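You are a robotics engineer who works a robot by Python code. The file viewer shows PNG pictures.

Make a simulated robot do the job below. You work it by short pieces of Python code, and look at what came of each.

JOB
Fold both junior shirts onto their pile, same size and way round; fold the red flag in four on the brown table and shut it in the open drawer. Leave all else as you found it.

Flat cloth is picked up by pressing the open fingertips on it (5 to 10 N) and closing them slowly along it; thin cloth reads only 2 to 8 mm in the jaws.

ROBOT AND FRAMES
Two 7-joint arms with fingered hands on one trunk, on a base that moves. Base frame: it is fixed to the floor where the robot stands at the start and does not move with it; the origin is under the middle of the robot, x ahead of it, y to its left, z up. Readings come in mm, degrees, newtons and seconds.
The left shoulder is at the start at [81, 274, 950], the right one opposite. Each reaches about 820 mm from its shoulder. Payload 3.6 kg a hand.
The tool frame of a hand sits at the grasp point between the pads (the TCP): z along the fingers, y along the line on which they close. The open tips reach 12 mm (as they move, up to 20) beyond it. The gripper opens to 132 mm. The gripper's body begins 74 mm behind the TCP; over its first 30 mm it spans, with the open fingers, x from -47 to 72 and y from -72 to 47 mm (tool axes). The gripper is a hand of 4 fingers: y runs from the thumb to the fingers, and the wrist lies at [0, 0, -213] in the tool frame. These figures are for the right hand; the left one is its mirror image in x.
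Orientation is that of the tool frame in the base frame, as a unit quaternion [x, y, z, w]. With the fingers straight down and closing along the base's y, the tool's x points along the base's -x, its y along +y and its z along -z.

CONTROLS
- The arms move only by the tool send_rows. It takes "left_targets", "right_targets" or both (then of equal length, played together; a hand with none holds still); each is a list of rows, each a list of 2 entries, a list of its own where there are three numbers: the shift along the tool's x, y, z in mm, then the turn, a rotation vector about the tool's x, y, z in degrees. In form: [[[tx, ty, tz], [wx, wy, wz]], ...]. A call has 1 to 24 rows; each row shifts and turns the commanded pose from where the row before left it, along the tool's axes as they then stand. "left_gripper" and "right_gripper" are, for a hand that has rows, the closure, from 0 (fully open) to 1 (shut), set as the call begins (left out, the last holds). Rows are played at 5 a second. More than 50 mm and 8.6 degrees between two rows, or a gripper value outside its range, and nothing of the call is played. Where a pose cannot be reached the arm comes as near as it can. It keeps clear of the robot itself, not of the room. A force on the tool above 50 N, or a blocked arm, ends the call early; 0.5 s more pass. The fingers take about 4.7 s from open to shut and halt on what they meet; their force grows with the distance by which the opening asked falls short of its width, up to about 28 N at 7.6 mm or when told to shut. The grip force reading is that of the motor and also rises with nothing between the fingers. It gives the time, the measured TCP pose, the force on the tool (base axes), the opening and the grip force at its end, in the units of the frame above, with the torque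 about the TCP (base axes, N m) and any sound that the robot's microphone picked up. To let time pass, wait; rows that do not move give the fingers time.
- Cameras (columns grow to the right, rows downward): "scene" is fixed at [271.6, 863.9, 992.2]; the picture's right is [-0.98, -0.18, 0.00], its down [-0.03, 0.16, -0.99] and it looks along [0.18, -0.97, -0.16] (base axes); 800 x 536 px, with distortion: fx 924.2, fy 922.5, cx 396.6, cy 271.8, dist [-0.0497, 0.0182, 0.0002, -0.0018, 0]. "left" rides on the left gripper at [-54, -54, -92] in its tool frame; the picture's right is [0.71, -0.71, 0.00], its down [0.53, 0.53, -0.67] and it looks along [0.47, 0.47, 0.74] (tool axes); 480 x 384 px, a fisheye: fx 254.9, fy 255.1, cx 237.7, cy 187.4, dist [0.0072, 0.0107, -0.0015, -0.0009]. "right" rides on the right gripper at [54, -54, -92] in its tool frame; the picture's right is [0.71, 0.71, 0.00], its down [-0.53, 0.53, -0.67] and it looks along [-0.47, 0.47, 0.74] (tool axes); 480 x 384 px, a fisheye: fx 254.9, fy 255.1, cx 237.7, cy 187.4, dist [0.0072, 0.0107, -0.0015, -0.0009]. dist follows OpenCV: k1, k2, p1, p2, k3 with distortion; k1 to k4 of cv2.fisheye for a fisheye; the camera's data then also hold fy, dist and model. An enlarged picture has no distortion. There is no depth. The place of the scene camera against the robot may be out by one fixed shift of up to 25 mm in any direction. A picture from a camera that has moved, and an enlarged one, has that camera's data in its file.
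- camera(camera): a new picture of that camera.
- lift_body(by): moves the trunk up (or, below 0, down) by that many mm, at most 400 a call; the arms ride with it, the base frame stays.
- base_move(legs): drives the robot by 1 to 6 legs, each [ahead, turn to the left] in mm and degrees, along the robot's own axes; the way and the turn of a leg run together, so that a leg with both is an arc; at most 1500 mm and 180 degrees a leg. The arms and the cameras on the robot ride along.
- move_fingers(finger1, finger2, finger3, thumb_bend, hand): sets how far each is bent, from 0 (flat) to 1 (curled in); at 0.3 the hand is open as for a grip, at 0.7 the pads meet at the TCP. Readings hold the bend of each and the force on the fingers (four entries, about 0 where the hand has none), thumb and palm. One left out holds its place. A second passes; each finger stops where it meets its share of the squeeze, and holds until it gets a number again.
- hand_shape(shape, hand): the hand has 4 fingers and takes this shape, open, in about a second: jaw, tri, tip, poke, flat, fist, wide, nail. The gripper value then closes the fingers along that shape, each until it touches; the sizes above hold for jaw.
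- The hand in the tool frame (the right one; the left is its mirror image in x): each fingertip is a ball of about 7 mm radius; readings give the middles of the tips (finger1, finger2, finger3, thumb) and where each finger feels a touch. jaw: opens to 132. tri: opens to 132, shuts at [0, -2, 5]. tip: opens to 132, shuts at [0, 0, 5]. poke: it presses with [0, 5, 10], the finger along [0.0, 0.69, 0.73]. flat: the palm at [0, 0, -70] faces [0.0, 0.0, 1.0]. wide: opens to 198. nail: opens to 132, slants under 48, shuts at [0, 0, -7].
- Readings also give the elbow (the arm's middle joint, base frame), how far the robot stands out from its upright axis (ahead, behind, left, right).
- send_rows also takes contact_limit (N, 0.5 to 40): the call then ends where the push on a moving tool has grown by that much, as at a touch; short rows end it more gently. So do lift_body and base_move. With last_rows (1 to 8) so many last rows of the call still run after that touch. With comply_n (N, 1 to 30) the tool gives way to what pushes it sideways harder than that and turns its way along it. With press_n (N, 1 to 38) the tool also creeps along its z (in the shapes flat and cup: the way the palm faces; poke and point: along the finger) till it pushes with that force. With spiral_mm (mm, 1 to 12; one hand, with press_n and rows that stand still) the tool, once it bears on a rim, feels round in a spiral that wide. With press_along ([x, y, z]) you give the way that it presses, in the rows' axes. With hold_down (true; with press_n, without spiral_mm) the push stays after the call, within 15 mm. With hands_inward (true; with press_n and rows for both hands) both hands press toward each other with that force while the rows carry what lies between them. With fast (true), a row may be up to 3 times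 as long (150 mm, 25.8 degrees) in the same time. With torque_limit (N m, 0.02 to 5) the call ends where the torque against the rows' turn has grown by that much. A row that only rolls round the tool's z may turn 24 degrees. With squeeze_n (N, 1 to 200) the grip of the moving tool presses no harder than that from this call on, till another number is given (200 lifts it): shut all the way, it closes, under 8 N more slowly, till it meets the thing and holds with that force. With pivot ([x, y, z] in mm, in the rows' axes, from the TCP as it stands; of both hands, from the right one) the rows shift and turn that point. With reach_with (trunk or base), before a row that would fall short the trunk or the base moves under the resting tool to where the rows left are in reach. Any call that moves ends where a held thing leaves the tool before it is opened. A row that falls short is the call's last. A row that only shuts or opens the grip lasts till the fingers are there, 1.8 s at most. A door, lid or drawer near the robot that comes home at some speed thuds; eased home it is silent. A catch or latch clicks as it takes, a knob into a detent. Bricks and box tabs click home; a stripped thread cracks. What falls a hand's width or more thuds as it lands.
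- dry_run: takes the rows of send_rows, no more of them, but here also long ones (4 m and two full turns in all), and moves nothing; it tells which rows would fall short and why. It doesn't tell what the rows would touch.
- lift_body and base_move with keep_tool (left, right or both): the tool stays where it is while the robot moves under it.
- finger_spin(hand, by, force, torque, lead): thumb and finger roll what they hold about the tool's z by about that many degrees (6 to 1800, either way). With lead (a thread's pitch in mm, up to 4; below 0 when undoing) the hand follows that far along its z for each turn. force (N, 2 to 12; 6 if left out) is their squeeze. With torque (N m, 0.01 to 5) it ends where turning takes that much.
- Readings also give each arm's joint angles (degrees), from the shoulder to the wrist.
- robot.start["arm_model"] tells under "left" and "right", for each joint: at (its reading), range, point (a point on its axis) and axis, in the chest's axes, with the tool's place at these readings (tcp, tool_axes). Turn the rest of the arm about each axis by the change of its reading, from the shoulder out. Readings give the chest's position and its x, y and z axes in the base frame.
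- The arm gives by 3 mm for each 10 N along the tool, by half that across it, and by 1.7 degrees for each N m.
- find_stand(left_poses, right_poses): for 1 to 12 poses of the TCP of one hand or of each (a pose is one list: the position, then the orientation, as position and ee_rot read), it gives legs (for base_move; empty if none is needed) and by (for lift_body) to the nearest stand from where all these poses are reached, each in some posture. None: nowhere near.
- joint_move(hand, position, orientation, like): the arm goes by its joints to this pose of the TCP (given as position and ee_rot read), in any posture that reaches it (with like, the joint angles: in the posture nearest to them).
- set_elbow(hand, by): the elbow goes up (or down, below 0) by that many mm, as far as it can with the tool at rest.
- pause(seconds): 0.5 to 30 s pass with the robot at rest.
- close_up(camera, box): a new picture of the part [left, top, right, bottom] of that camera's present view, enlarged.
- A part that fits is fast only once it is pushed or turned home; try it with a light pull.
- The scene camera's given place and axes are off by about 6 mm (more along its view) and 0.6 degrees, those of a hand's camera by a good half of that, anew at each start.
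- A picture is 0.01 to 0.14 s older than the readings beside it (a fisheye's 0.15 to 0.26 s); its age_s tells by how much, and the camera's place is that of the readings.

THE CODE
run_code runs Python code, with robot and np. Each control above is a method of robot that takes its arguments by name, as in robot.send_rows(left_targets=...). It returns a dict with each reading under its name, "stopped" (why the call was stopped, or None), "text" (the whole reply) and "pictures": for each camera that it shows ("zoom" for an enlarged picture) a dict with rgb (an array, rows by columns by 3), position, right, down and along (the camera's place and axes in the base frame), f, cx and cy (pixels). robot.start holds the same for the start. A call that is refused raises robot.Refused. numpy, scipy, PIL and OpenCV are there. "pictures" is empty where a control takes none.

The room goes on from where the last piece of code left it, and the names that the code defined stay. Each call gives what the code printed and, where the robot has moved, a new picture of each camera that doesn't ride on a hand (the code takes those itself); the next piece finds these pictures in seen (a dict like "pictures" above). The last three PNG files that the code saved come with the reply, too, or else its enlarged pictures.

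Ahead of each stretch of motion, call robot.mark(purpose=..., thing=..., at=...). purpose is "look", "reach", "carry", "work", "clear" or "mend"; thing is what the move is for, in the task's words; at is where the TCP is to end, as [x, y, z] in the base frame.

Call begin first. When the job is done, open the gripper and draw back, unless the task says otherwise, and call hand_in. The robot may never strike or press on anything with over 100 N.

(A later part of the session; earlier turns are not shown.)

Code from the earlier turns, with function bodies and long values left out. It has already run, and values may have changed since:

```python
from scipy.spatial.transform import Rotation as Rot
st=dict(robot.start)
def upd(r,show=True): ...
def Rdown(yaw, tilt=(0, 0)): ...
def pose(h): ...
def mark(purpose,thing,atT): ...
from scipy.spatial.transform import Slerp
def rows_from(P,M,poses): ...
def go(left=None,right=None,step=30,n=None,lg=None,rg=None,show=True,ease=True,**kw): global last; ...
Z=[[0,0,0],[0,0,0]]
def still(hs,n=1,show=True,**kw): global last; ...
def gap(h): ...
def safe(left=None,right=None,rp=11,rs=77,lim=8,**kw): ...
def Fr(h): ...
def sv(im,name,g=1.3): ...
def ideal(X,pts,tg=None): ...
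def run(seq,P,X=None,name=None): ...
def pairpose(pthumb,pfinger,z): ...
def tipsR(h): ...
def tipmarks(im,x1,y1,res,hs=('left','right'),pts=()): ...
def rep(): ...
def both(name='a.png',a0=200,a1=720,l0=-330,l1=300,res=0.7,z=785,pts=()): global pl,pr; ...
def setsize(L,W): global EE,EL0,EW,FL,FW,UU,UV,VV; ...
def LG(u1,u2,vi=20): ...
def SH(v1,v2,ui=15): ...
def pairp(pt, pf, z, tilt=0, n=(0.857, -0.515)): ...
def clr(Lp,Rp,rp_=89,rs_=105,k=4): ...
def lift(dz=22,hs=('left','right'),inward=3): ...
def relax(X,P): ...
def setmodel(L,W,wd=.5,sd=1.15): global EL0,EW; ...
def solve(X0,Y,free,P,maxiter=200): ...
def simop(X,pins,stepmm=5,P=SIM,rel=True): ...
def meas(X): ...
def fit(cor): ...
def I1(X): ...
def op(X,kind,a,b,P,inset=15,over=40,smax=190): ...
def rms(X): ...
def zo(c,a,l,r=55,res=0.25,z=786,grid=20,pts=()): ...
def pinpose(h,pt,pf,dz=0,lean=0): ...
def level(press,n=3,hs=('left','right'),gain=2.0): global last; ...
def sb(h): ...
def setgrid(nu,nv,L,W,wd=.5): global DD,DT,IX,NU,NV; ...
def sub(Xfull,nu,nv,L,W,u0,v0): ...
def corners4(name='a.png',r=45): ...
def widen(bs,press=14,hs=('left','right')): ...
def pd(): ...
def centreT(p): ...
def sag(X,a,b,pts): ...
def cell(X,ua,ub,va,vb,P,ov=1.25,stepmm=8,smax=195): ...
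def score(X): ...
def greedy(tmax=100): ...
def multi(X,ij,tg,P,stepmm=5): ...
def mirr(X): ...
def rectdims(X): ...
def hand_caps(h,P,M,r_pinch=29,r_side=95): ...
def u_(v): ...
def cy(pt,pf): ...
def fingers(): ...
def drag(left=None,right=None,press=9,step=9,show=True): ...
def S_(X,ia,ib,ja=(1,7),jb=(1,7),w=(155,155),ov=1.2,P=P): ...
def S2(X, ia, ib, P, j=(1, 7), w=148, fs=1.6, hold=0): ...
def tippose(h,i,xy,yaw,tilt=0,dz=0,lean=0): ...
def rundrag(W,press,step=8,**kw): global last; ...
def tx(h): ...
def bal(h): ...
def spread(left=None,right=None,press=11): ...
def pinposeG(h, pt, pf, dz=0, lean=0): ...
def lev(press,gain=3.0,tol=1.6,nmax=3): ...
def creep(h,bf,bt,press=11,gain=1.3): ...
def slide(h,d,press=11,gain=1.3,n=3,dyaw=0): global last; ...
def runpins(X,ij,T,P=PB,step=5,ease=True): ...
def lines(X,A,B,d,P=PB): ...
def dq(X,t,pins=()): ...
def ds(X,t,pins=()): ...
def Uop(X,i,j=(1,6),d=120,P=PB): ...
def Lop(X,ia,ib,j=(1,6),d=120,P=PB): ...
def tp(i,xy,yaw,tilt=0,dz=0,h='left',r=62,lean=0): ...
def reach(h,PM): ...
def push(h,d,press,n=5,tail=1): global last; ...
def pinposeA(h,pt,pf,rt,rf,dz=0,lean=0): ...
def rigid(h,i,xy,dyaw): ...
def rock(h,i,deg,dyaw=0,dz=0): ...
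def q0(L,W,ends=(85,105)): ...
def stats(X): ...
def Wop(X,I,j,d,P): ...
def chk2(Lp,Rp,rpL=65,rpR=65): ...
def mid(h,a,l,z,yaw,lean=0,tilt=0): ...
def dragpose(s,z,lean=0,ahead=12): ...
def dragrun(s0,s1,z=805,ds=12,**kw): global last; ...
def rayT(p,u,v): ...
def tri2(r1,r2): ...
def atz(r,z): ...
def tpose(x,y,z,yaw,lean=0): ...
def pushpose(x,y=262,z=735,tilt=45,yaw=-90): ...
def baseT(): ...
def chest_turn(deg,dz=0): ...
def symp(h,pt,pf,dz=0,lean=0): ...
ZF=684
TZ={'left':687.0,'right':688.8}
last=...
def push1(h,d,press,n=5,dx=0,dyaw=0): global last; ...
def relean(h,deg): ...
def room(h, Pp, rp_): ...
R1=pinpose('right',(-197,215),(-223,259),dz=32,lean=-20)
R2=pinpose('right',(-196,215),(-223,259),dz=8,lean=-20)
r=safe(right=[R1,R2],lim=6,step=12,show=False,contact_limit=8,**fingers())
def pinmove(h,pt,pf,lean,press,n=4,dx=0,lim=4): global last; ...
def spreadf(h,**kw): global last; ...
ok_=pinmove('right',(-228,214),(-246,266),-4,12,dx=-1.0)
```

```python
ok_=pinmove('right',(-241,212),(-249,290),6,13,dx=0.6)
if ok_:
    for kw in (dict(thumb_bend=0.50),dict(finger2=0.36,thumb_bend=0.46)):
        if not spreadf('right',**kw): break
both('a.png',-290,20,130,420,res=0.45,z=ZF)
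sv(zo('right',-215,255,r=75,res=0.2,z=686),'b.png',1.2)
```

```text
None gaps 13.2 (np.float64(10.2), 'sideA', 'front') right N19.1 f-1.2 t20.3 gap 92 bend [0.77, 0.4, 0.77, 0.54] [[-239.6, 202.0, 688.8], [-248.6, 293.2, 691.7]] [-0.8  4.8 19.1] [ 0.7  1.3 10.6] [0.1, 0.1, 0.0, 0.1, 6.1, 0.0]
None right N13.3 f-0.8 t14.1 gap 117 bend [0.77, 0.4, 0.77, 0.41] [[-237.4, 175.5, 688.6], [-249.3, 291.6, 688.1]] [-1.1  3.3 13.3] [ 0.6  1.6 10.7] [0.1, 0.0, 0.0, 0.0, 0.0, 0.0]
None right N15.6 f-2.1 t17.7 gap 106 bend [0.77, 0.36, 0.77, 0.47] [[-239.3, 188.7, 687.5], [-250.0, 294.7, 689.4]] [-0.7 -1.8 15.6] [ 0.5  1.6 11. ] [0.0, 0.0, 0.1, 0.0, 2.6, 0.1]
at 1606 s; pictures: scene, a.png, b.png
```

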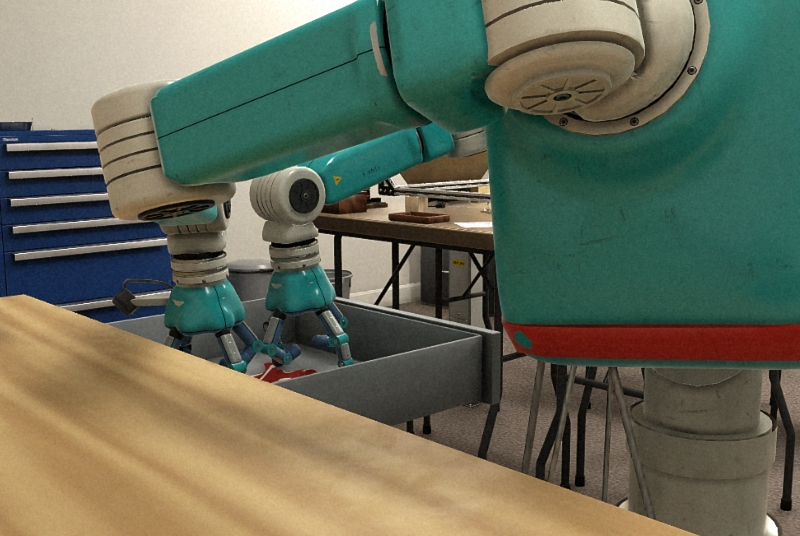

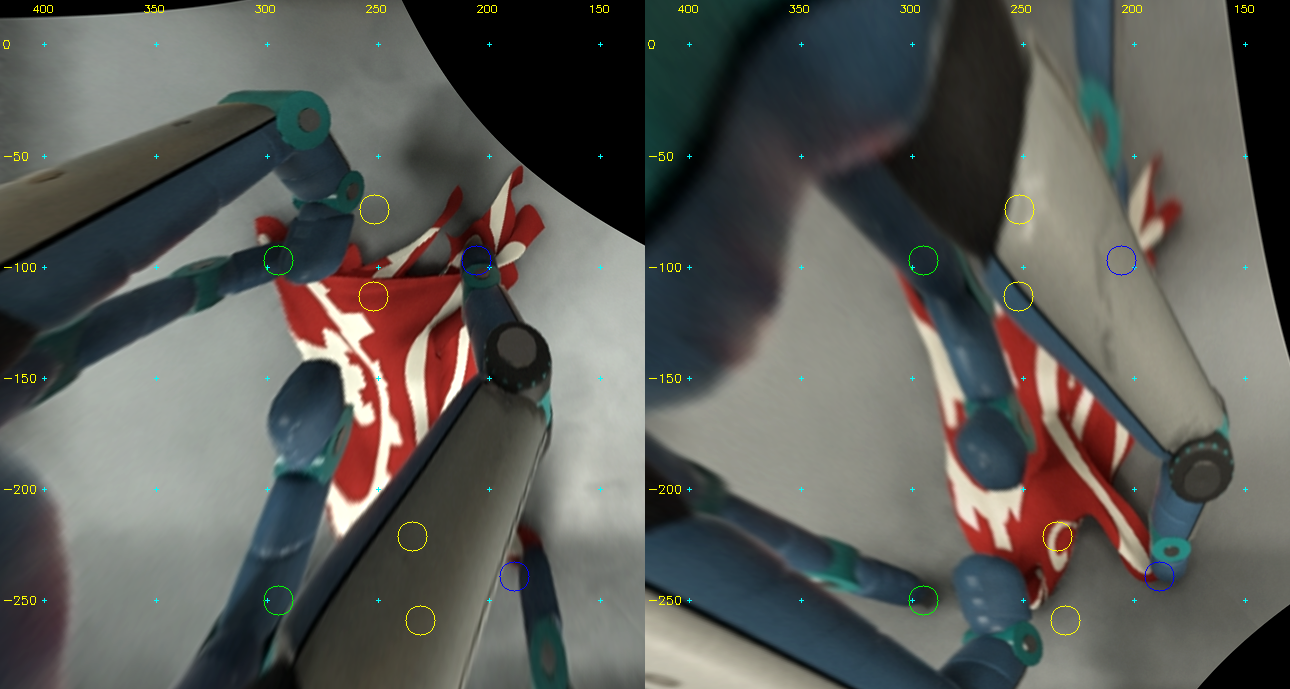

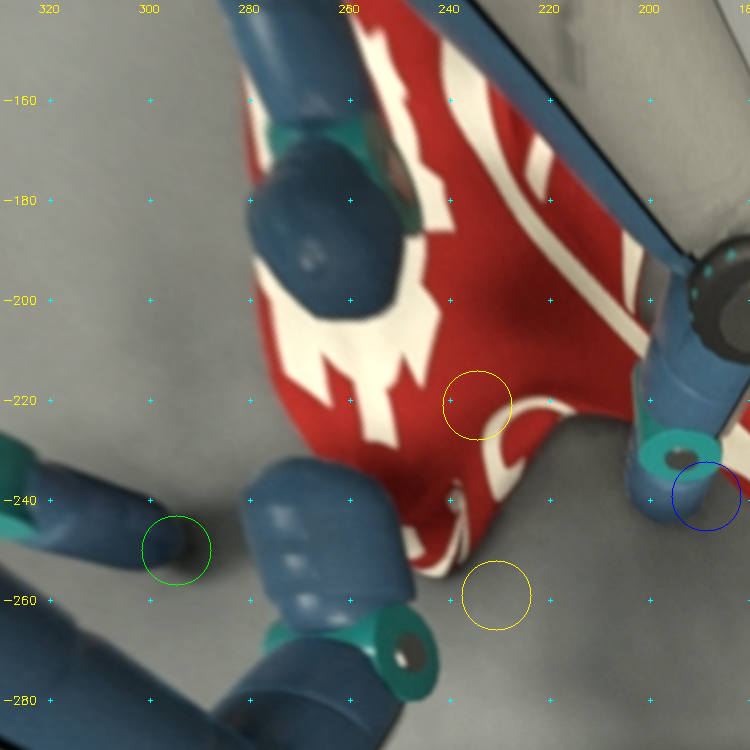

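```python
P,M=pose('right'); W=(P+[-3,-8,38],Rdown(99)@Rot.from_euler('y',-2,degrees=True).as_matrix())
print(room('right',W,62),clr(pose('left'),W,{'left':45,'right':60},-1,2))
for k in range(3):
    if pose('right')[0][2]>722: break
    go(right=[(P+[0,0,18],M),W] if pose('right')[0][2]<705 else [W],step=12,show=False); print(last['stopped'])
rep()
both('a.png',-290,20,130,420,res=0.45,z=ZF)
sv(zo('right',-205,235,r=80,res=0.2,z=686),'b.png',1.2)
```

```text
(np.float64(7.4), 'sideA', 'front') [(('sideA', 'sideB'), 37.0), (('palm', 'sideB'), 40.6)]
stopped in row 3 (right hand): the held thing left the tool; the commanded pose is now the measured one
None
None d 156.9 tens (0.7, -0.8)
  left [-96.7 249.6 692.4] yaw 89.7 F [0.1 1.3 4. ] tq [-0.04  0.02  0.04] [0.1, 0.0, 0.0, 0.0, 0.0, 0.1] [0.76, 0.47, 0.77, 0.47] [[-74.2, 250.4, 717.5], [-96.4, 294.8, 687.6], [-113.7, 250.8, 719.8], [-97.4, 204.6, 687.3]]
  right [-246.7  225.8  732. ] yaw 99.0 F [-0.9  0.8  0.4] tq [-0.11 -0.11  0.  ] [0.0, 0.1, 0.0, 0.1, 0.0, 0.0] [0.77, 0.36, 0.77, 0.46] [[-266.5, 222.5, 758.3], [-256.6, 287.1, 726.5], [-228.6, 228.7, 759.8], [-239.2, 179.6, 727.6]]
at 1612 s; pictures: scene, a.png, b.png
```

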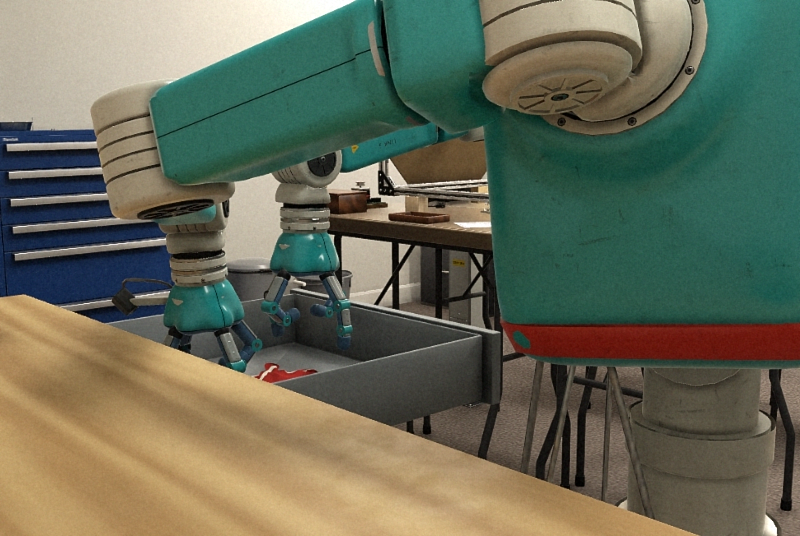

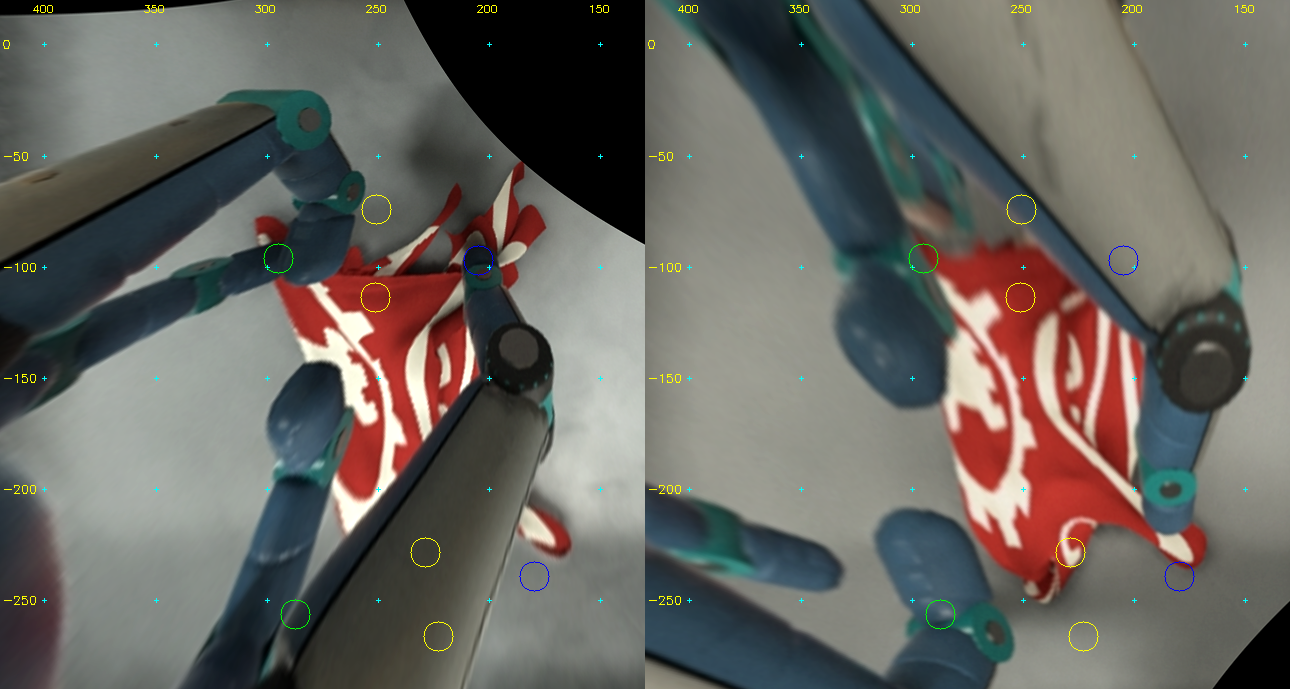

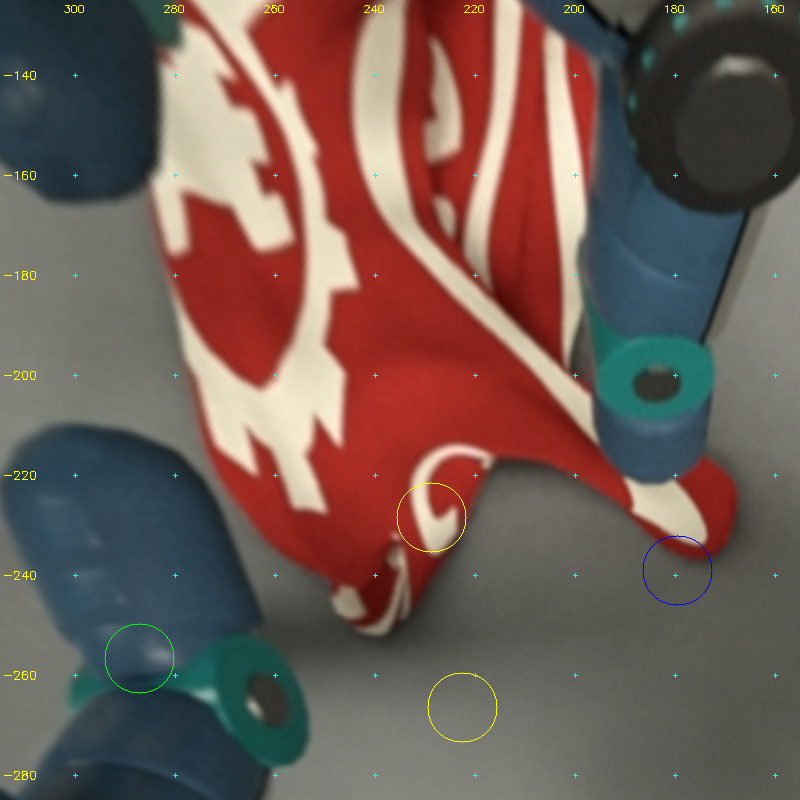

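```python
upd(robot.move_fingers(finger2=0.54,thumb_bend=0.54,hand='right'),False); print(gap('right'),st['right_fingertips'])
R1=pinpose('right',(-225,182),(-236,247),dz=26,lean=-2); R2=pinpose('right',(-225,182),(-236,247),dz=7,lean=-2)
print(room('right',R2,35),clr(pose('left'),R2,{'left':45,'right':35},-1,2))
if room('right',R2,35)[0]>3:
    r=safe(right=[R1,R2],lim=5,step=12,show=False,**fingers())
    still(['left','right'],6,show=False,press_n=13)
    print(sb('right'),st['right_finger forces'],tipsR('right')); print(sb('left'))
both('a.png',-290,20,130,420,res=0.45,z=ZF)
```

```text
66.8 [[19.2, -0.3, -27.0], [-0.3, 33.7, 5.9], [-19.2, -0.1, -27.2], [0.5, -33.1, 5.8]]
(np.float64(16.7), 'sideA', 'front') [(('sideA', 'sideB'), 16.1), (('palm', 'sideB'), 37.9)]
n 2 hands (16.1, 'sideA', 'sideB', 1) arms (72.7, 'fore', 'wrist', 0) ik err 0.0 q end {'left': [80, 16, -77, 61, -98, 76, 38], 'right': [79, 37, -82, 84, -97, 73, 76]}
[1 rows] every row is in reach
right N13.5 f5.6 t7.9 gap 66 bend [0.77, 0.54, 0.77, 0.54] [0.1, 0.0, 0.0, 0.0, 0.0, 0.1] [[-249.2  211.   720.3]
 [-234.7  247.   690. ]
 [-211.4  217.8  722.2]
 [-223.8  182.4  689.7]]
left N11.9 f8.1 t3.8 gap 90 bend [0.76, 0.47, 0.77, 0.47]
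at 1616 s; pictures: scene, a.png
```

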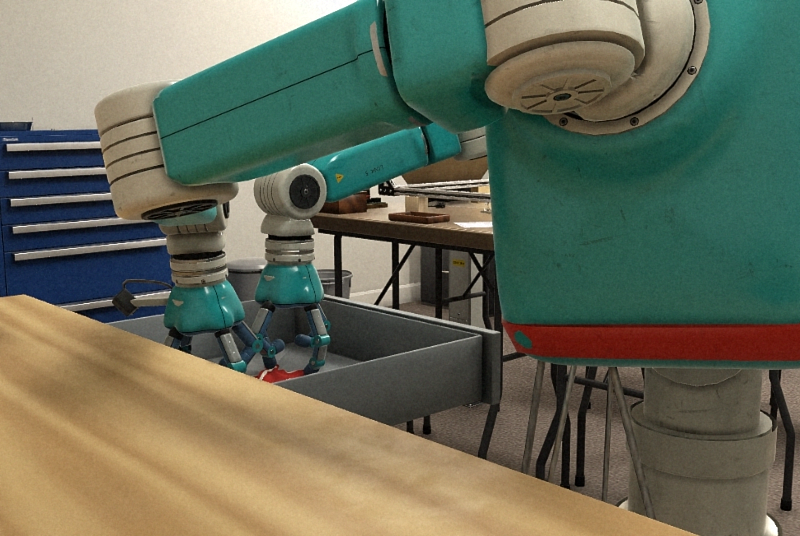

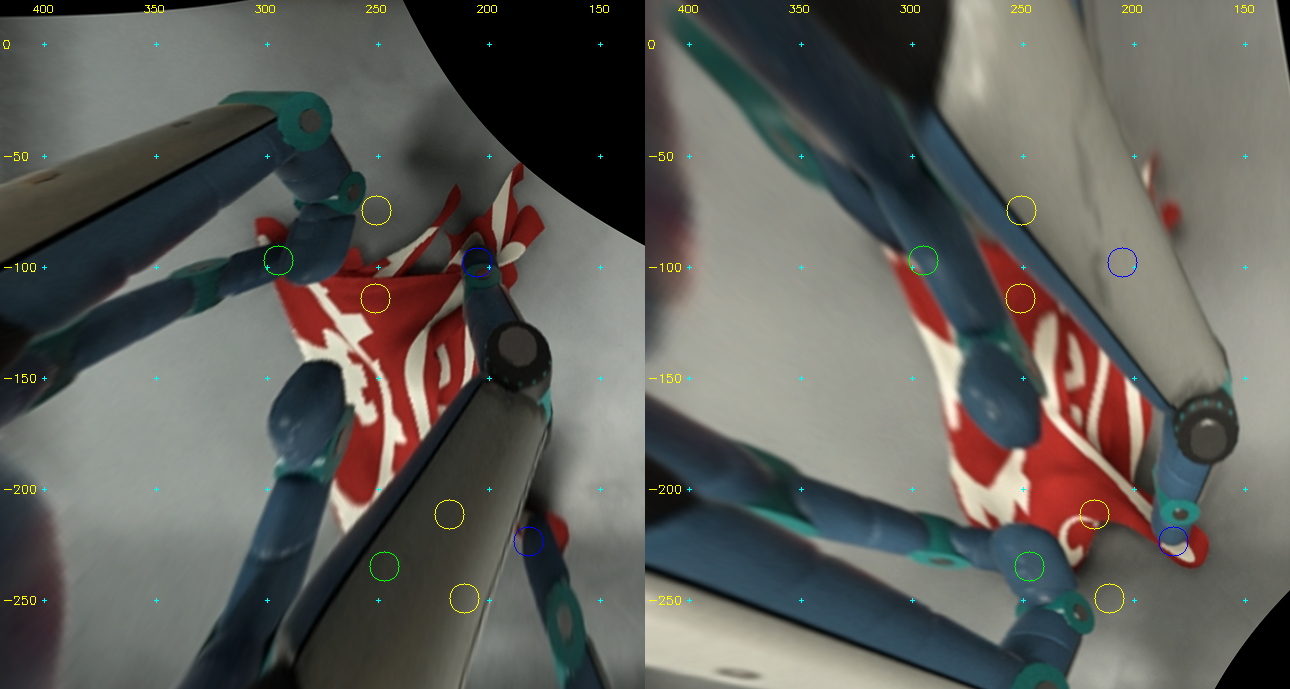

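```python
def even(h,press=14,tol=3.0):
    global last
    b=bal(h); d=b['thumb']-b['finger']
    if abs(d)>tol or abs(b['N']-press)>3:
        last=upd(robot.send_rows(**{h+'_targets':[[[0,0,0],[float(np.clip(d*0.16,-1.2,1.2)),0,0]],Z]},press_n=press),False); print('  even',last['stopped'],sb(h))
for b in (0.50,0.46,0.42):
    if not spreadf('right',finger2=b): break
    even('right',14,4)
both('a.png',-290,20,130,420,res=0.45,z=ZF)
```

```text
None right N12.1 f3.9 t8.2 gap 67 bend [0.77, 0.53, 0.77, 0.54] [[-222.8, 182.4, 689.1], [-234.4, 248.2, 690.3]] [-1.2 -0.6 12.1] [ 1.8  1.3 12.1] [0.1, 0.0, 0.0, 0.0, 0.1, 0.1]
  even None right N13.3 f6.1 t7.2 gap 67 bend [0.77, 0.53, 0.77, 0.54]
None right N12.3 f6.8 t5.5 gap 73 bend [0.77, 0.5, 0.77, 0.54] [[-222.5, 182.2, 689.4], [-235.2, 254.0, 689.4]] [-1.  -0.6 12.3] [ 1.9  1.2 11.9] [0.1, 0.0, 0.0, 0.0, 0.1, 0.0]
None right N12.6 f8.8 t3.8 gap 78 bend [0.77, 0.46, 0.77, 0.54] [[-223.2, 182.2, 688.9], [-236.2, 259.4, 689.3]] [-0.8 -1.  12.6] [ 1.7  1.3 12. ] [0.0, 0.1, 0.0, 0.0, 0.0, 0.0]
  even None right N13.4 f5.0 t8.4 gap 80 bend [0.77, 0.44, 0.77, 0.54]
at 1620 s; pictures: scene, a.png
```

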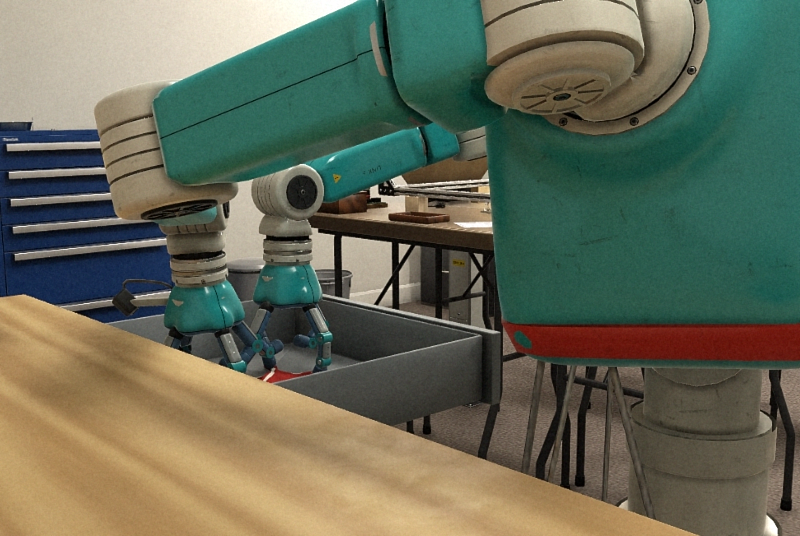

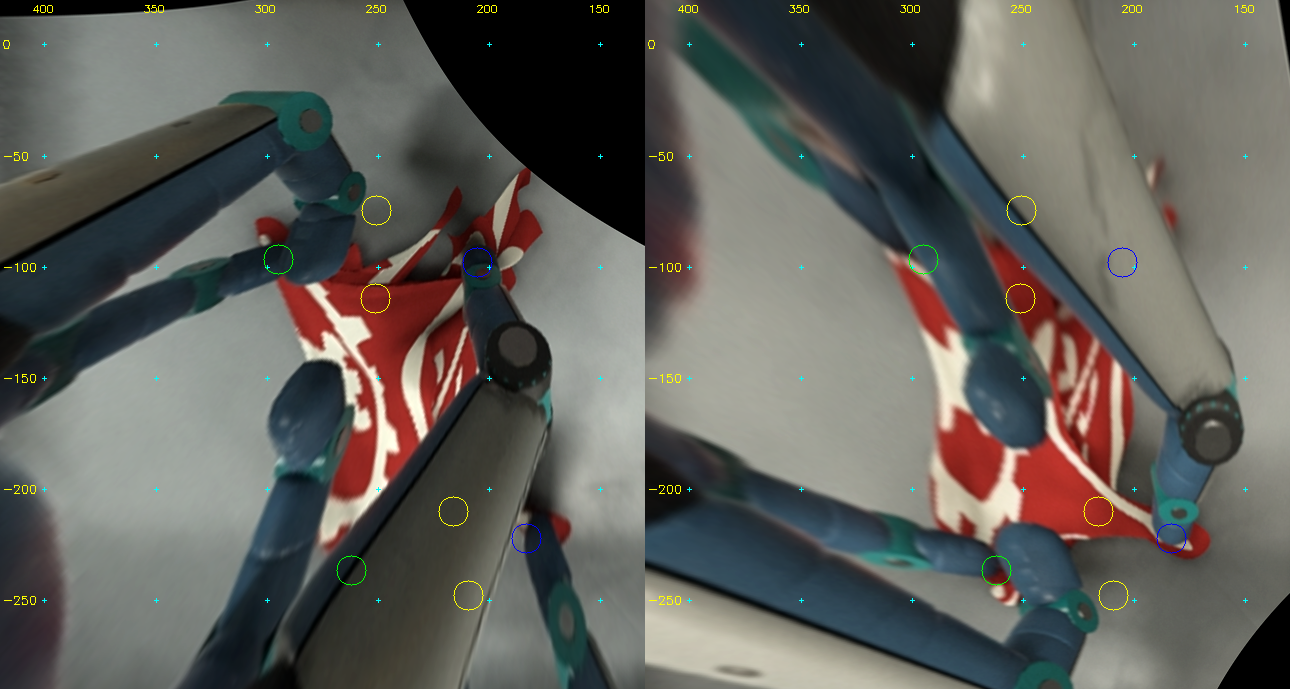

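```python
for b in (0.38,0.34,0.30):
    if not spreadf('right',finger2=b): break
    even('right',14,5)
if not last['stopped']:
    push1('right',(-8,9),14,n=4,dyaw=-2)
print(room('right',pose('right'),70),clr(pose('left'),pose('right'),{'left':45,'right':60},-1,2))
both('a.png',-290,20,130,420,res=0.45,z=ZF)
```

```text
None right N13.1 f5.9 t7.2 gap 88 bend [0.77, 0.4, 0.77, 0.54] [[-222.7, 181.9, 689.0], [-237.6, 269.0, 689.4]] [-0.6 -1.2 13.1] [ 1.4  1.2 11.9] [0.1, 0.0, 0.0, 0.1, 0.1, 0.0]
None right N13.4 f5.4 t8.0 gap 94 bend [0.77, 0.35, 0.77, 0.54] [[-222.4, 182.1, 689.5], [-238.2, 274.9, 689.0]] [-0.8 -1.5 13.4] [ 1.1  1.4 11.8] [0.0, 0.0, 0.0, 0.0, 0.0, 0.0]
None right N13.6 f4.9 t8.7 gap 101 bend [0.77, 0.31, 0.77, 0.54] [[-222.4, 182.3, 689.7], [-239.3, 282.0, 688.3]] [-0.5 -1.4 13.6] [ 0.9  1.4 11.6] [0.0, 0.2, 0.0, 0.2, 0.0, 0.1]
None right N14.3 f6.0 t8.3 gap 106 bend [0.77, 0.3, 0.77, 0.54] [[-243.9, 295.5, 688.6], [-229.4, 190.3, 689.1]] [ 1.3 -1.7 14.3] [0.0, 0.0, 0.1, 0.0, 0.0, 0.0]
(np.float64(11.5), 'cam', 'front') [(('sideA', 'sideB'), 14.1), (('palm', 'sideB'), 42.5)]
at 1625 s; pictures: scene, a.png
```

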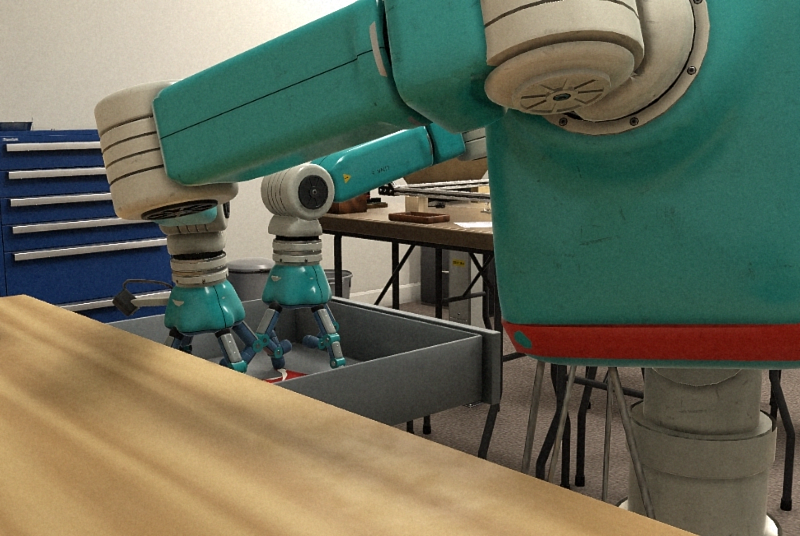

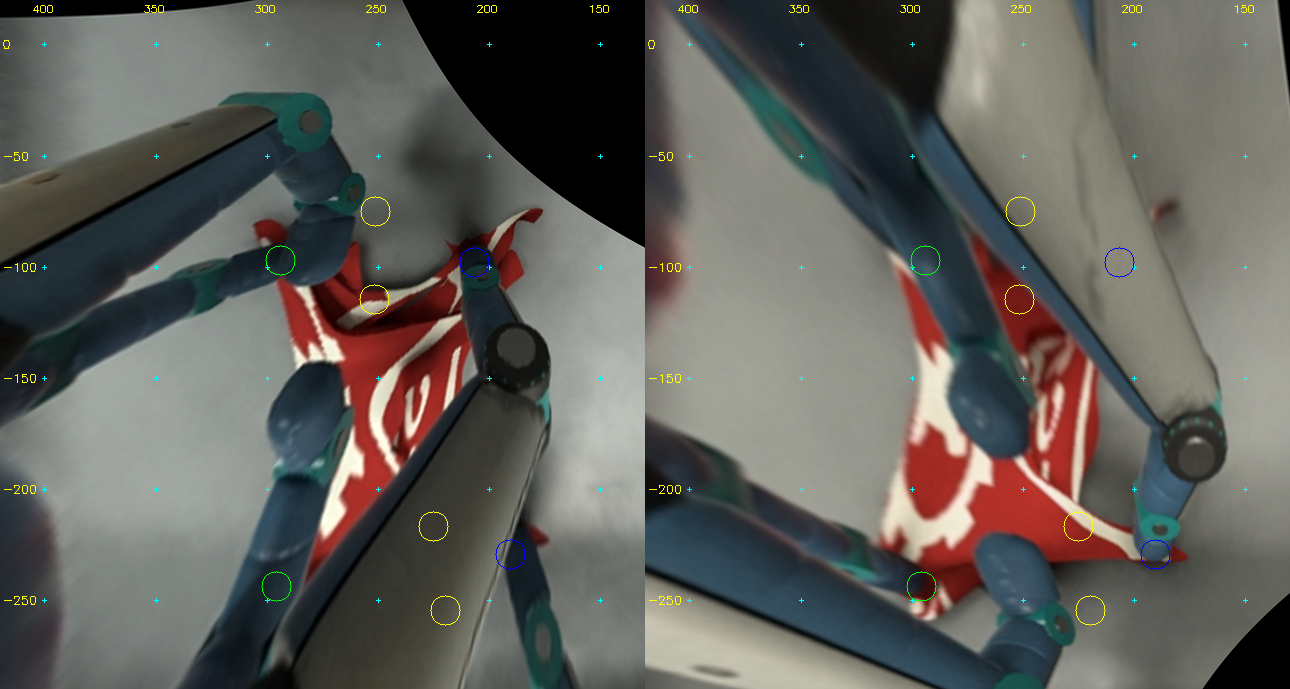

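```python
print(sb('left')); even('left',15,2)
for b in (0.43,0.39):
    if not spreadf('left',thumb_bend=b): break
both('a.png',-290,20,130,420,res=0.45,z=ZF)
```

```text
left N11.9 f8.7 t3.2 gap 88 bend [0.76, 0.47, 0.77, 0.47]
  even None left N15.8 f8.9 t6.9 gap 89 bend [0.76, 0.47, 0.77, 0.47]
None left N15.0 f9.0 t6.0 gap 93 bend [0.76, 0.47, 0.77, 0.45] [[-99.1, 201.6, 687.2], [-97.0, 294.6, 686.5]] [-0.1  2.7 15. ] [ 1.5 -2.  14.4] [0.0, 0.0, 0.0, 0.0, 0.0, 0.0]
None left N14.8 f9.8 t5.0 gap 100 bend [0.76, 0.48, 0.77, 0.42] [[-98.8, 194.5, 686.8], [-96.9, 294.8, 686.5]] [-0.2  2.6 14.8] [ 1.6 -1.9 14.3] [0.1, 0.0, 0.0, 0.0, 0.0, 0.0]
at 1628 s; pictures: scene, a.png
```

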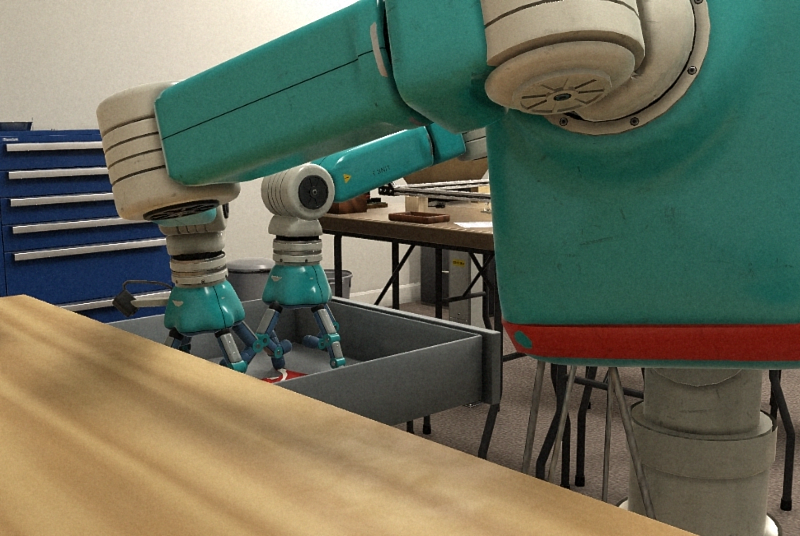

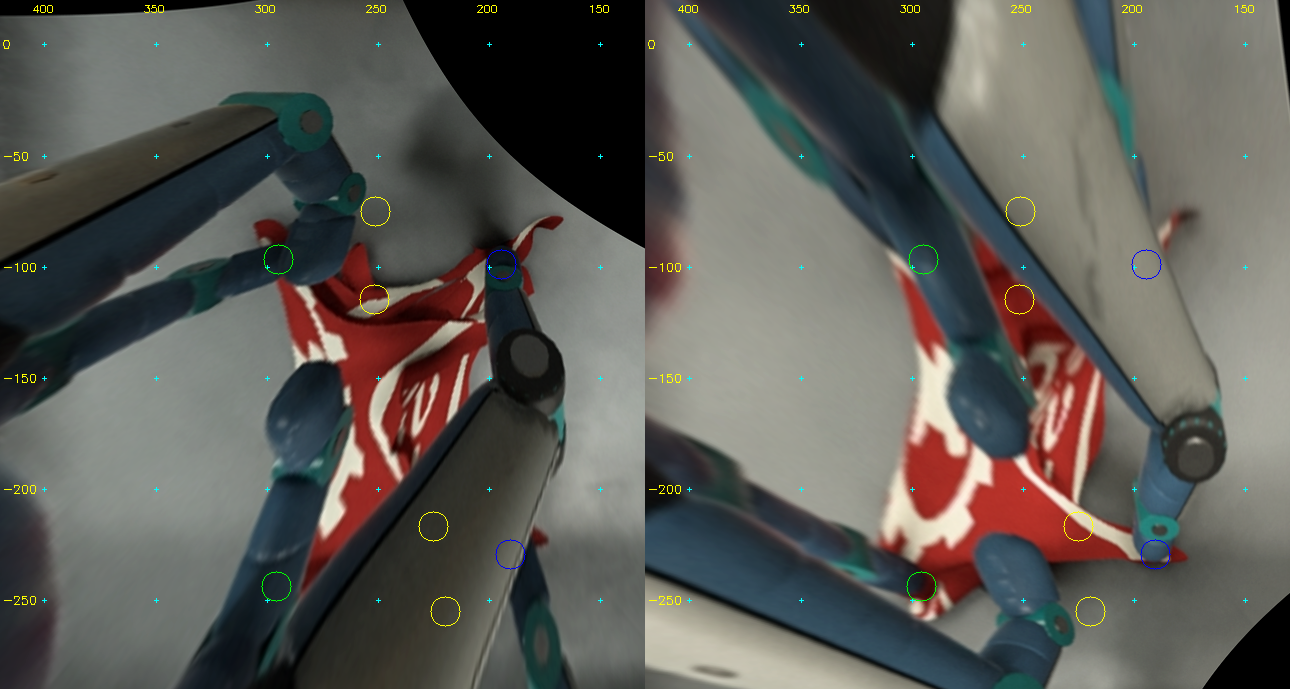

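```python
mark('clear','red flag',pose('right')[0]+[0,0,75])
still(['left','right'],2,show=False,press_n=6)
for k in range(4):
    if min(pose(h)[0][2] for h in('left','right'))>755: break
    go(left=[(np.r_[pose('left')[0][:2],765],pose('left')[1])],right=[(np.r_[pose('right')[0][:2],765],pose('right')[1])],step=12,show=False); print(last['stopped'])
rep()
both('a.png',-290,20,130,420,res=0.45,z=ZF)
z=robot.close_up(camera='scene',box=[200,280,400,410]); sv(z['pictures']['zoom']['rgb'],'z.png',1.2)
```

```text
stopped in row 3 (left hand): the held thing left the tool; the commanded pose is now the measured one
None
None d 143.5 tens (-0.5, -0.7)
  left [-96.9 249.8 765.6] yaw 89.5 F [0.3 1.  0.9] tq [-0.16  0.04  0.03] [0.1, 0.1, 0.0, 0.1, 0.0, 0.0] [0.76, 0.47, 0.77, 0.42] [[-74.4, 250.2, 790.7], [-97.3, 294.7, 760.8], [-113.9, 250.8, 793.0], [-98.1, 191.8, 760.8]]
  right [-238.   224.1  765.3] yaw 97.8 F [-1.   1.4  0.2] tq [-0.2  -0.14 -0.01] [0.0, 0.0, 0.0, 0.0, 0.0, 0.0] [0.77, 0.29, 0.77, 0.54] [[-258.0, 221.0, 791.6], [-247.4, 296.9, 760.2], [-220.0, 226.4, 793.2], [-233.9, 191.1, 759.8]]
at 1632 s; pictures: scene, a.png, z.png
```

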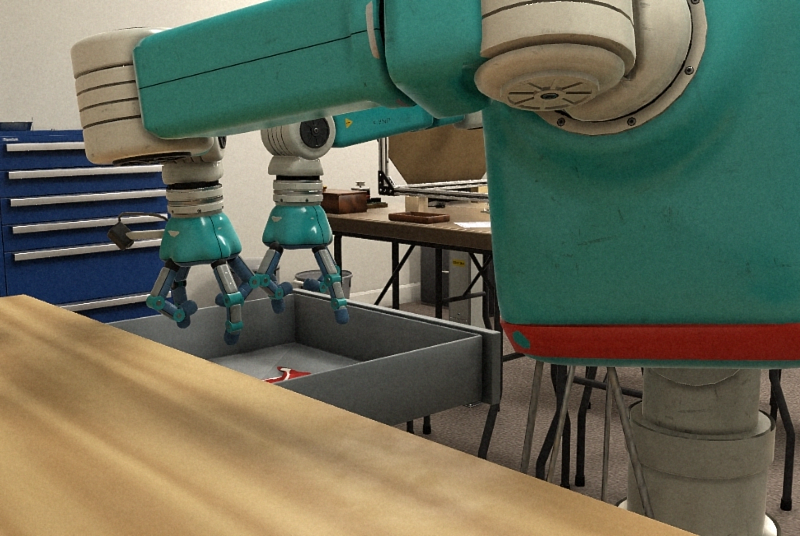

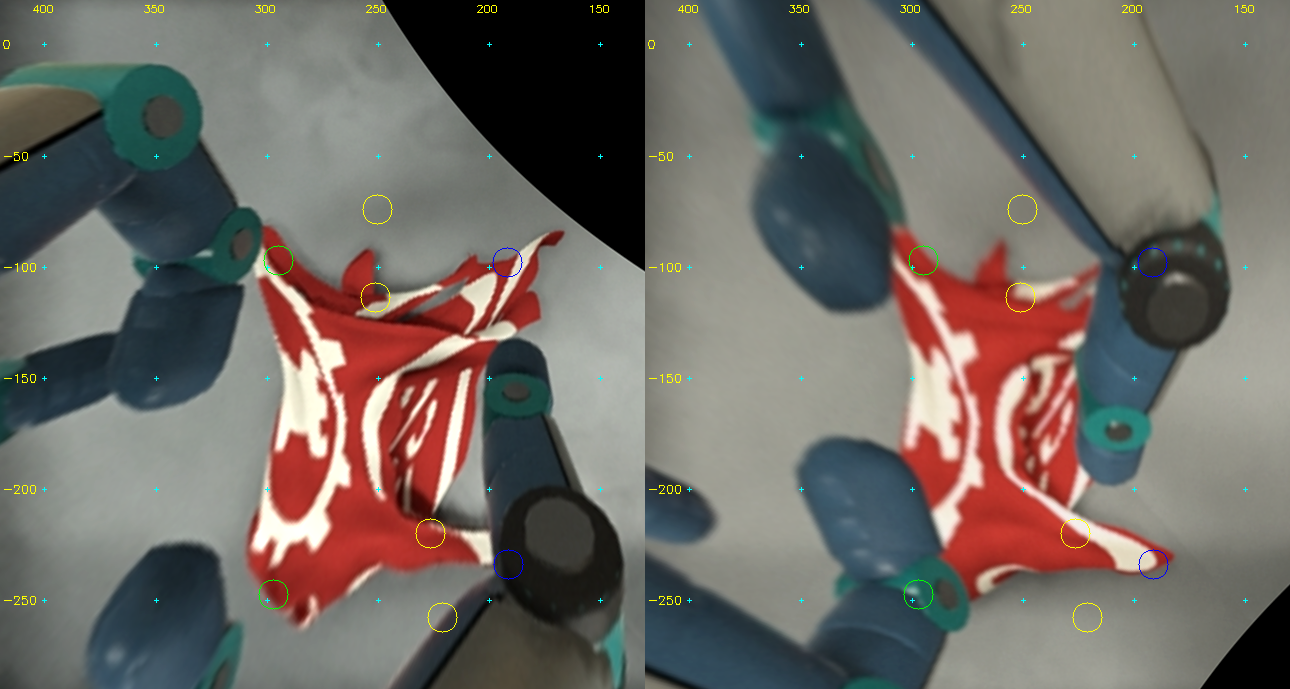

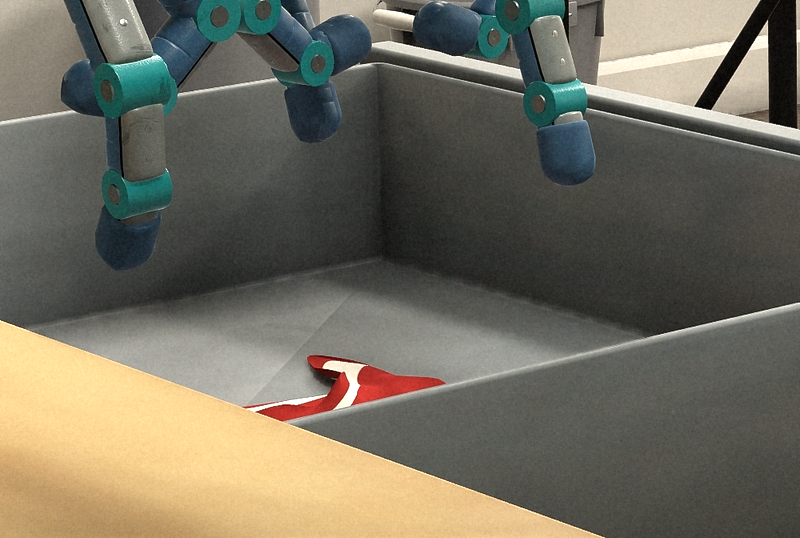

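```python
sv(zo('left',-165,240,r=105,res=0.25,z=685),'a.png',1.3)
sv(zo('left',-115,205,r=55,res=0.14,z=685),'b.png',1.2)
```

```text
at 1632 s; pictures: a.png, b.png
```

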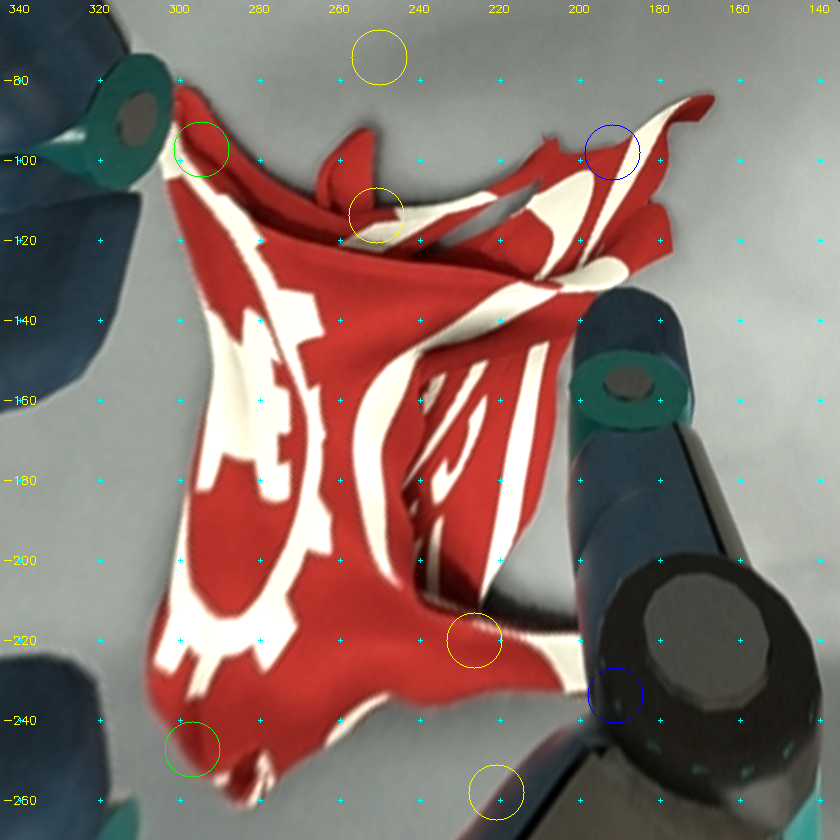

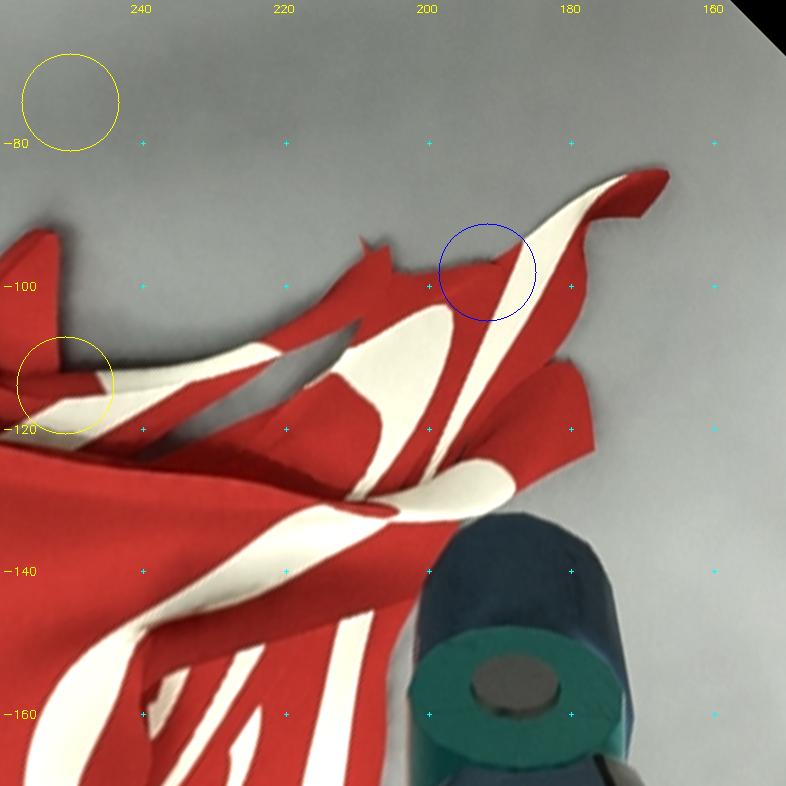

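```python
f=fingers(); print(f,gap('left'),gap('right'))
for ll,lr in ((10,0),(14,0),(14,-2),(18,0)):
    Lp=pinpose('left',(-132,196),(-103,294),dz=0,lean=ll); Rp=pinpose('right',(-229,191),(-243,296),dz=0,lean=lr)
    print(ll,lr,clr(Lp,Rp,f['rp'],-1,2),room('left',Lp,55),room('right',Rp,60))
for ll in (0,4,8):
    Lp=pinpose('left',(-104,190),(-103,294),dz=0,lean=ll); print(ll,clr(Lp,Rp,f['rp'],-1,1),room('left',Lp,60))
sv(zo('right',-225,240,r=80,res=0.2,z=686),'b.png',1.2)
```

```text
{'rp': {'left': 58.0, 'right': 73.4}, 'rs': {'left': -1, 'right': -1}} 102.9 106.6
10 0 [(('sideA', 'sideB'), 15.6), (('palm', 'palm'), 30.1)] (np.float64(38.3), 'cam', 'table') (np.float64(15.2), 'sideA', 'front')
14 0 [(('sideA', 'sideB'), 17.2), (('sideA', 'palm'), 34.4)] (np.float64(30.6), 'cam', 'table') (np.float64(15.2), 'sideA', 'front')
14 -2 [(('sideA', 'sideB'), 18.0), (('sideA', 'palm'), 37.5)] (np.float64(30.6), 'cam', 'table') (np.float64(13.5), 'sideA', 'front')
18 0 [(('sideA', 'sideB'), 19.4), (('sideA', 'palm'), 35.9)] (np.float64(23.8), 'cam', 'table') (np.float64(15.2), 'sideA', 'front')
0 [(('sideA', 'sideB'), 2.6)] (np.float64(27.0), 'cam', 'table')
4 [(('sideA', 'sideB'), 5.2)] (np.float64(19.2), 'cam', 'table')
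8 [(('sideA', 'sideB'), 8.6)] (np.float64(11.0), 'cam', 'table')
at 1632 s; pictures: b.png
```

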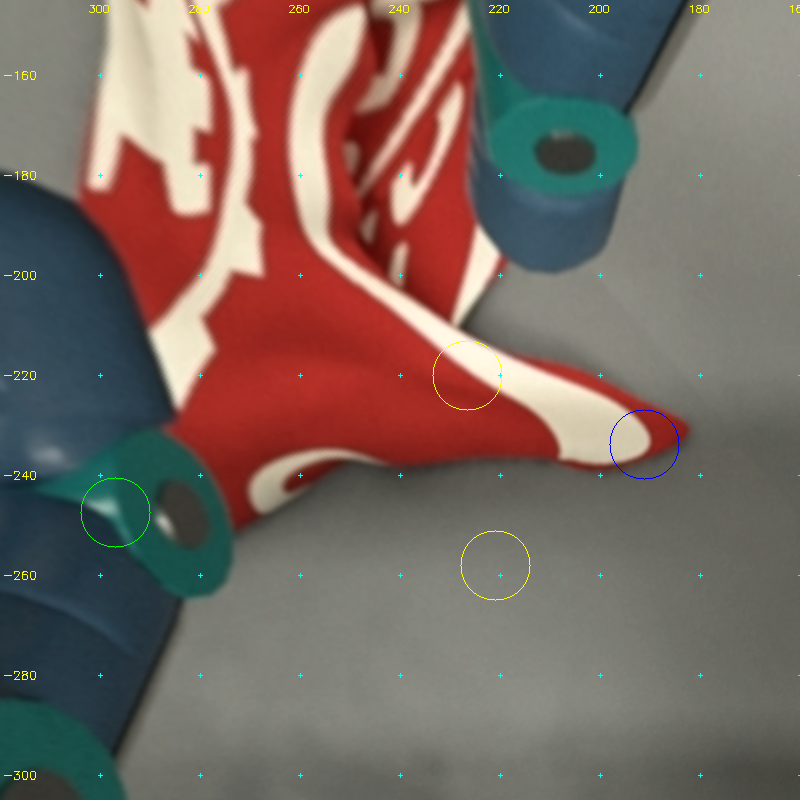

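```python
L1=pinpose('left',(-132,196),(-104,294),dz=35,lean=10); L2=pinpose('left',(-132,196),(-104,294),dz=7,lean=10)
R1=pinpose('right',(-230,196),(-240,302),dz=35,lean=-1); R2=pinpose('right',(-230,196),(-240,302),dz=7,lean=-1)
mark('mend','red flag',L2[0])
r=safe(left=[L1,L2],right=[R1,R2],lim=6,step=16,show=False,**fingers())
if r is not None and not r['stopped']:
    still(['left','right'],6,show=False,press_n=14)
    print(sb('left'),st['left_finger forces'],tipsR('left')[[3,1]]); print(sb('right'),st['right_finger forces'],tipsR('right')[[3,1]])
both('a.png',-290,20,130,420,res=0.45,z=ZF)
sv(zo('left',-120,205,r=55,res=0.14,z=685),'b.png',1.2)
```

```text
n 4 hands (8.7, 'sideA', 'sideB', 1) arms (67.5, 'wrist', 'fore', 1) ik err 0.0 q end {'left': [80, 13, -74, 56, -93, 77, 18], 'right': [79, 37, -83, 88, -99, 74, 84]}
[3 rows] every row is in reach
left N15.6 f9.6 t6.0 gap 104 bend [0.76, 0.47, 0.77, 0.42] [0.0, 0.0, 0.0, 0.0, 0.1, 0.0] [[-133.3  195.8  686.1]
 [-104.5  295.3  687.2]]
right N13.6 f3.3 t10.3 gap 107 bend [0.77, 0.28, 0.77, 0.53] [0.1, 0.0, 0.0, 0.0, 0.1, 0.0] [[-228.7  195.8  689.9]
 [-239.5  302.5  688.6]]
at 1636 s; pictures: scene, a.png, b.png
```

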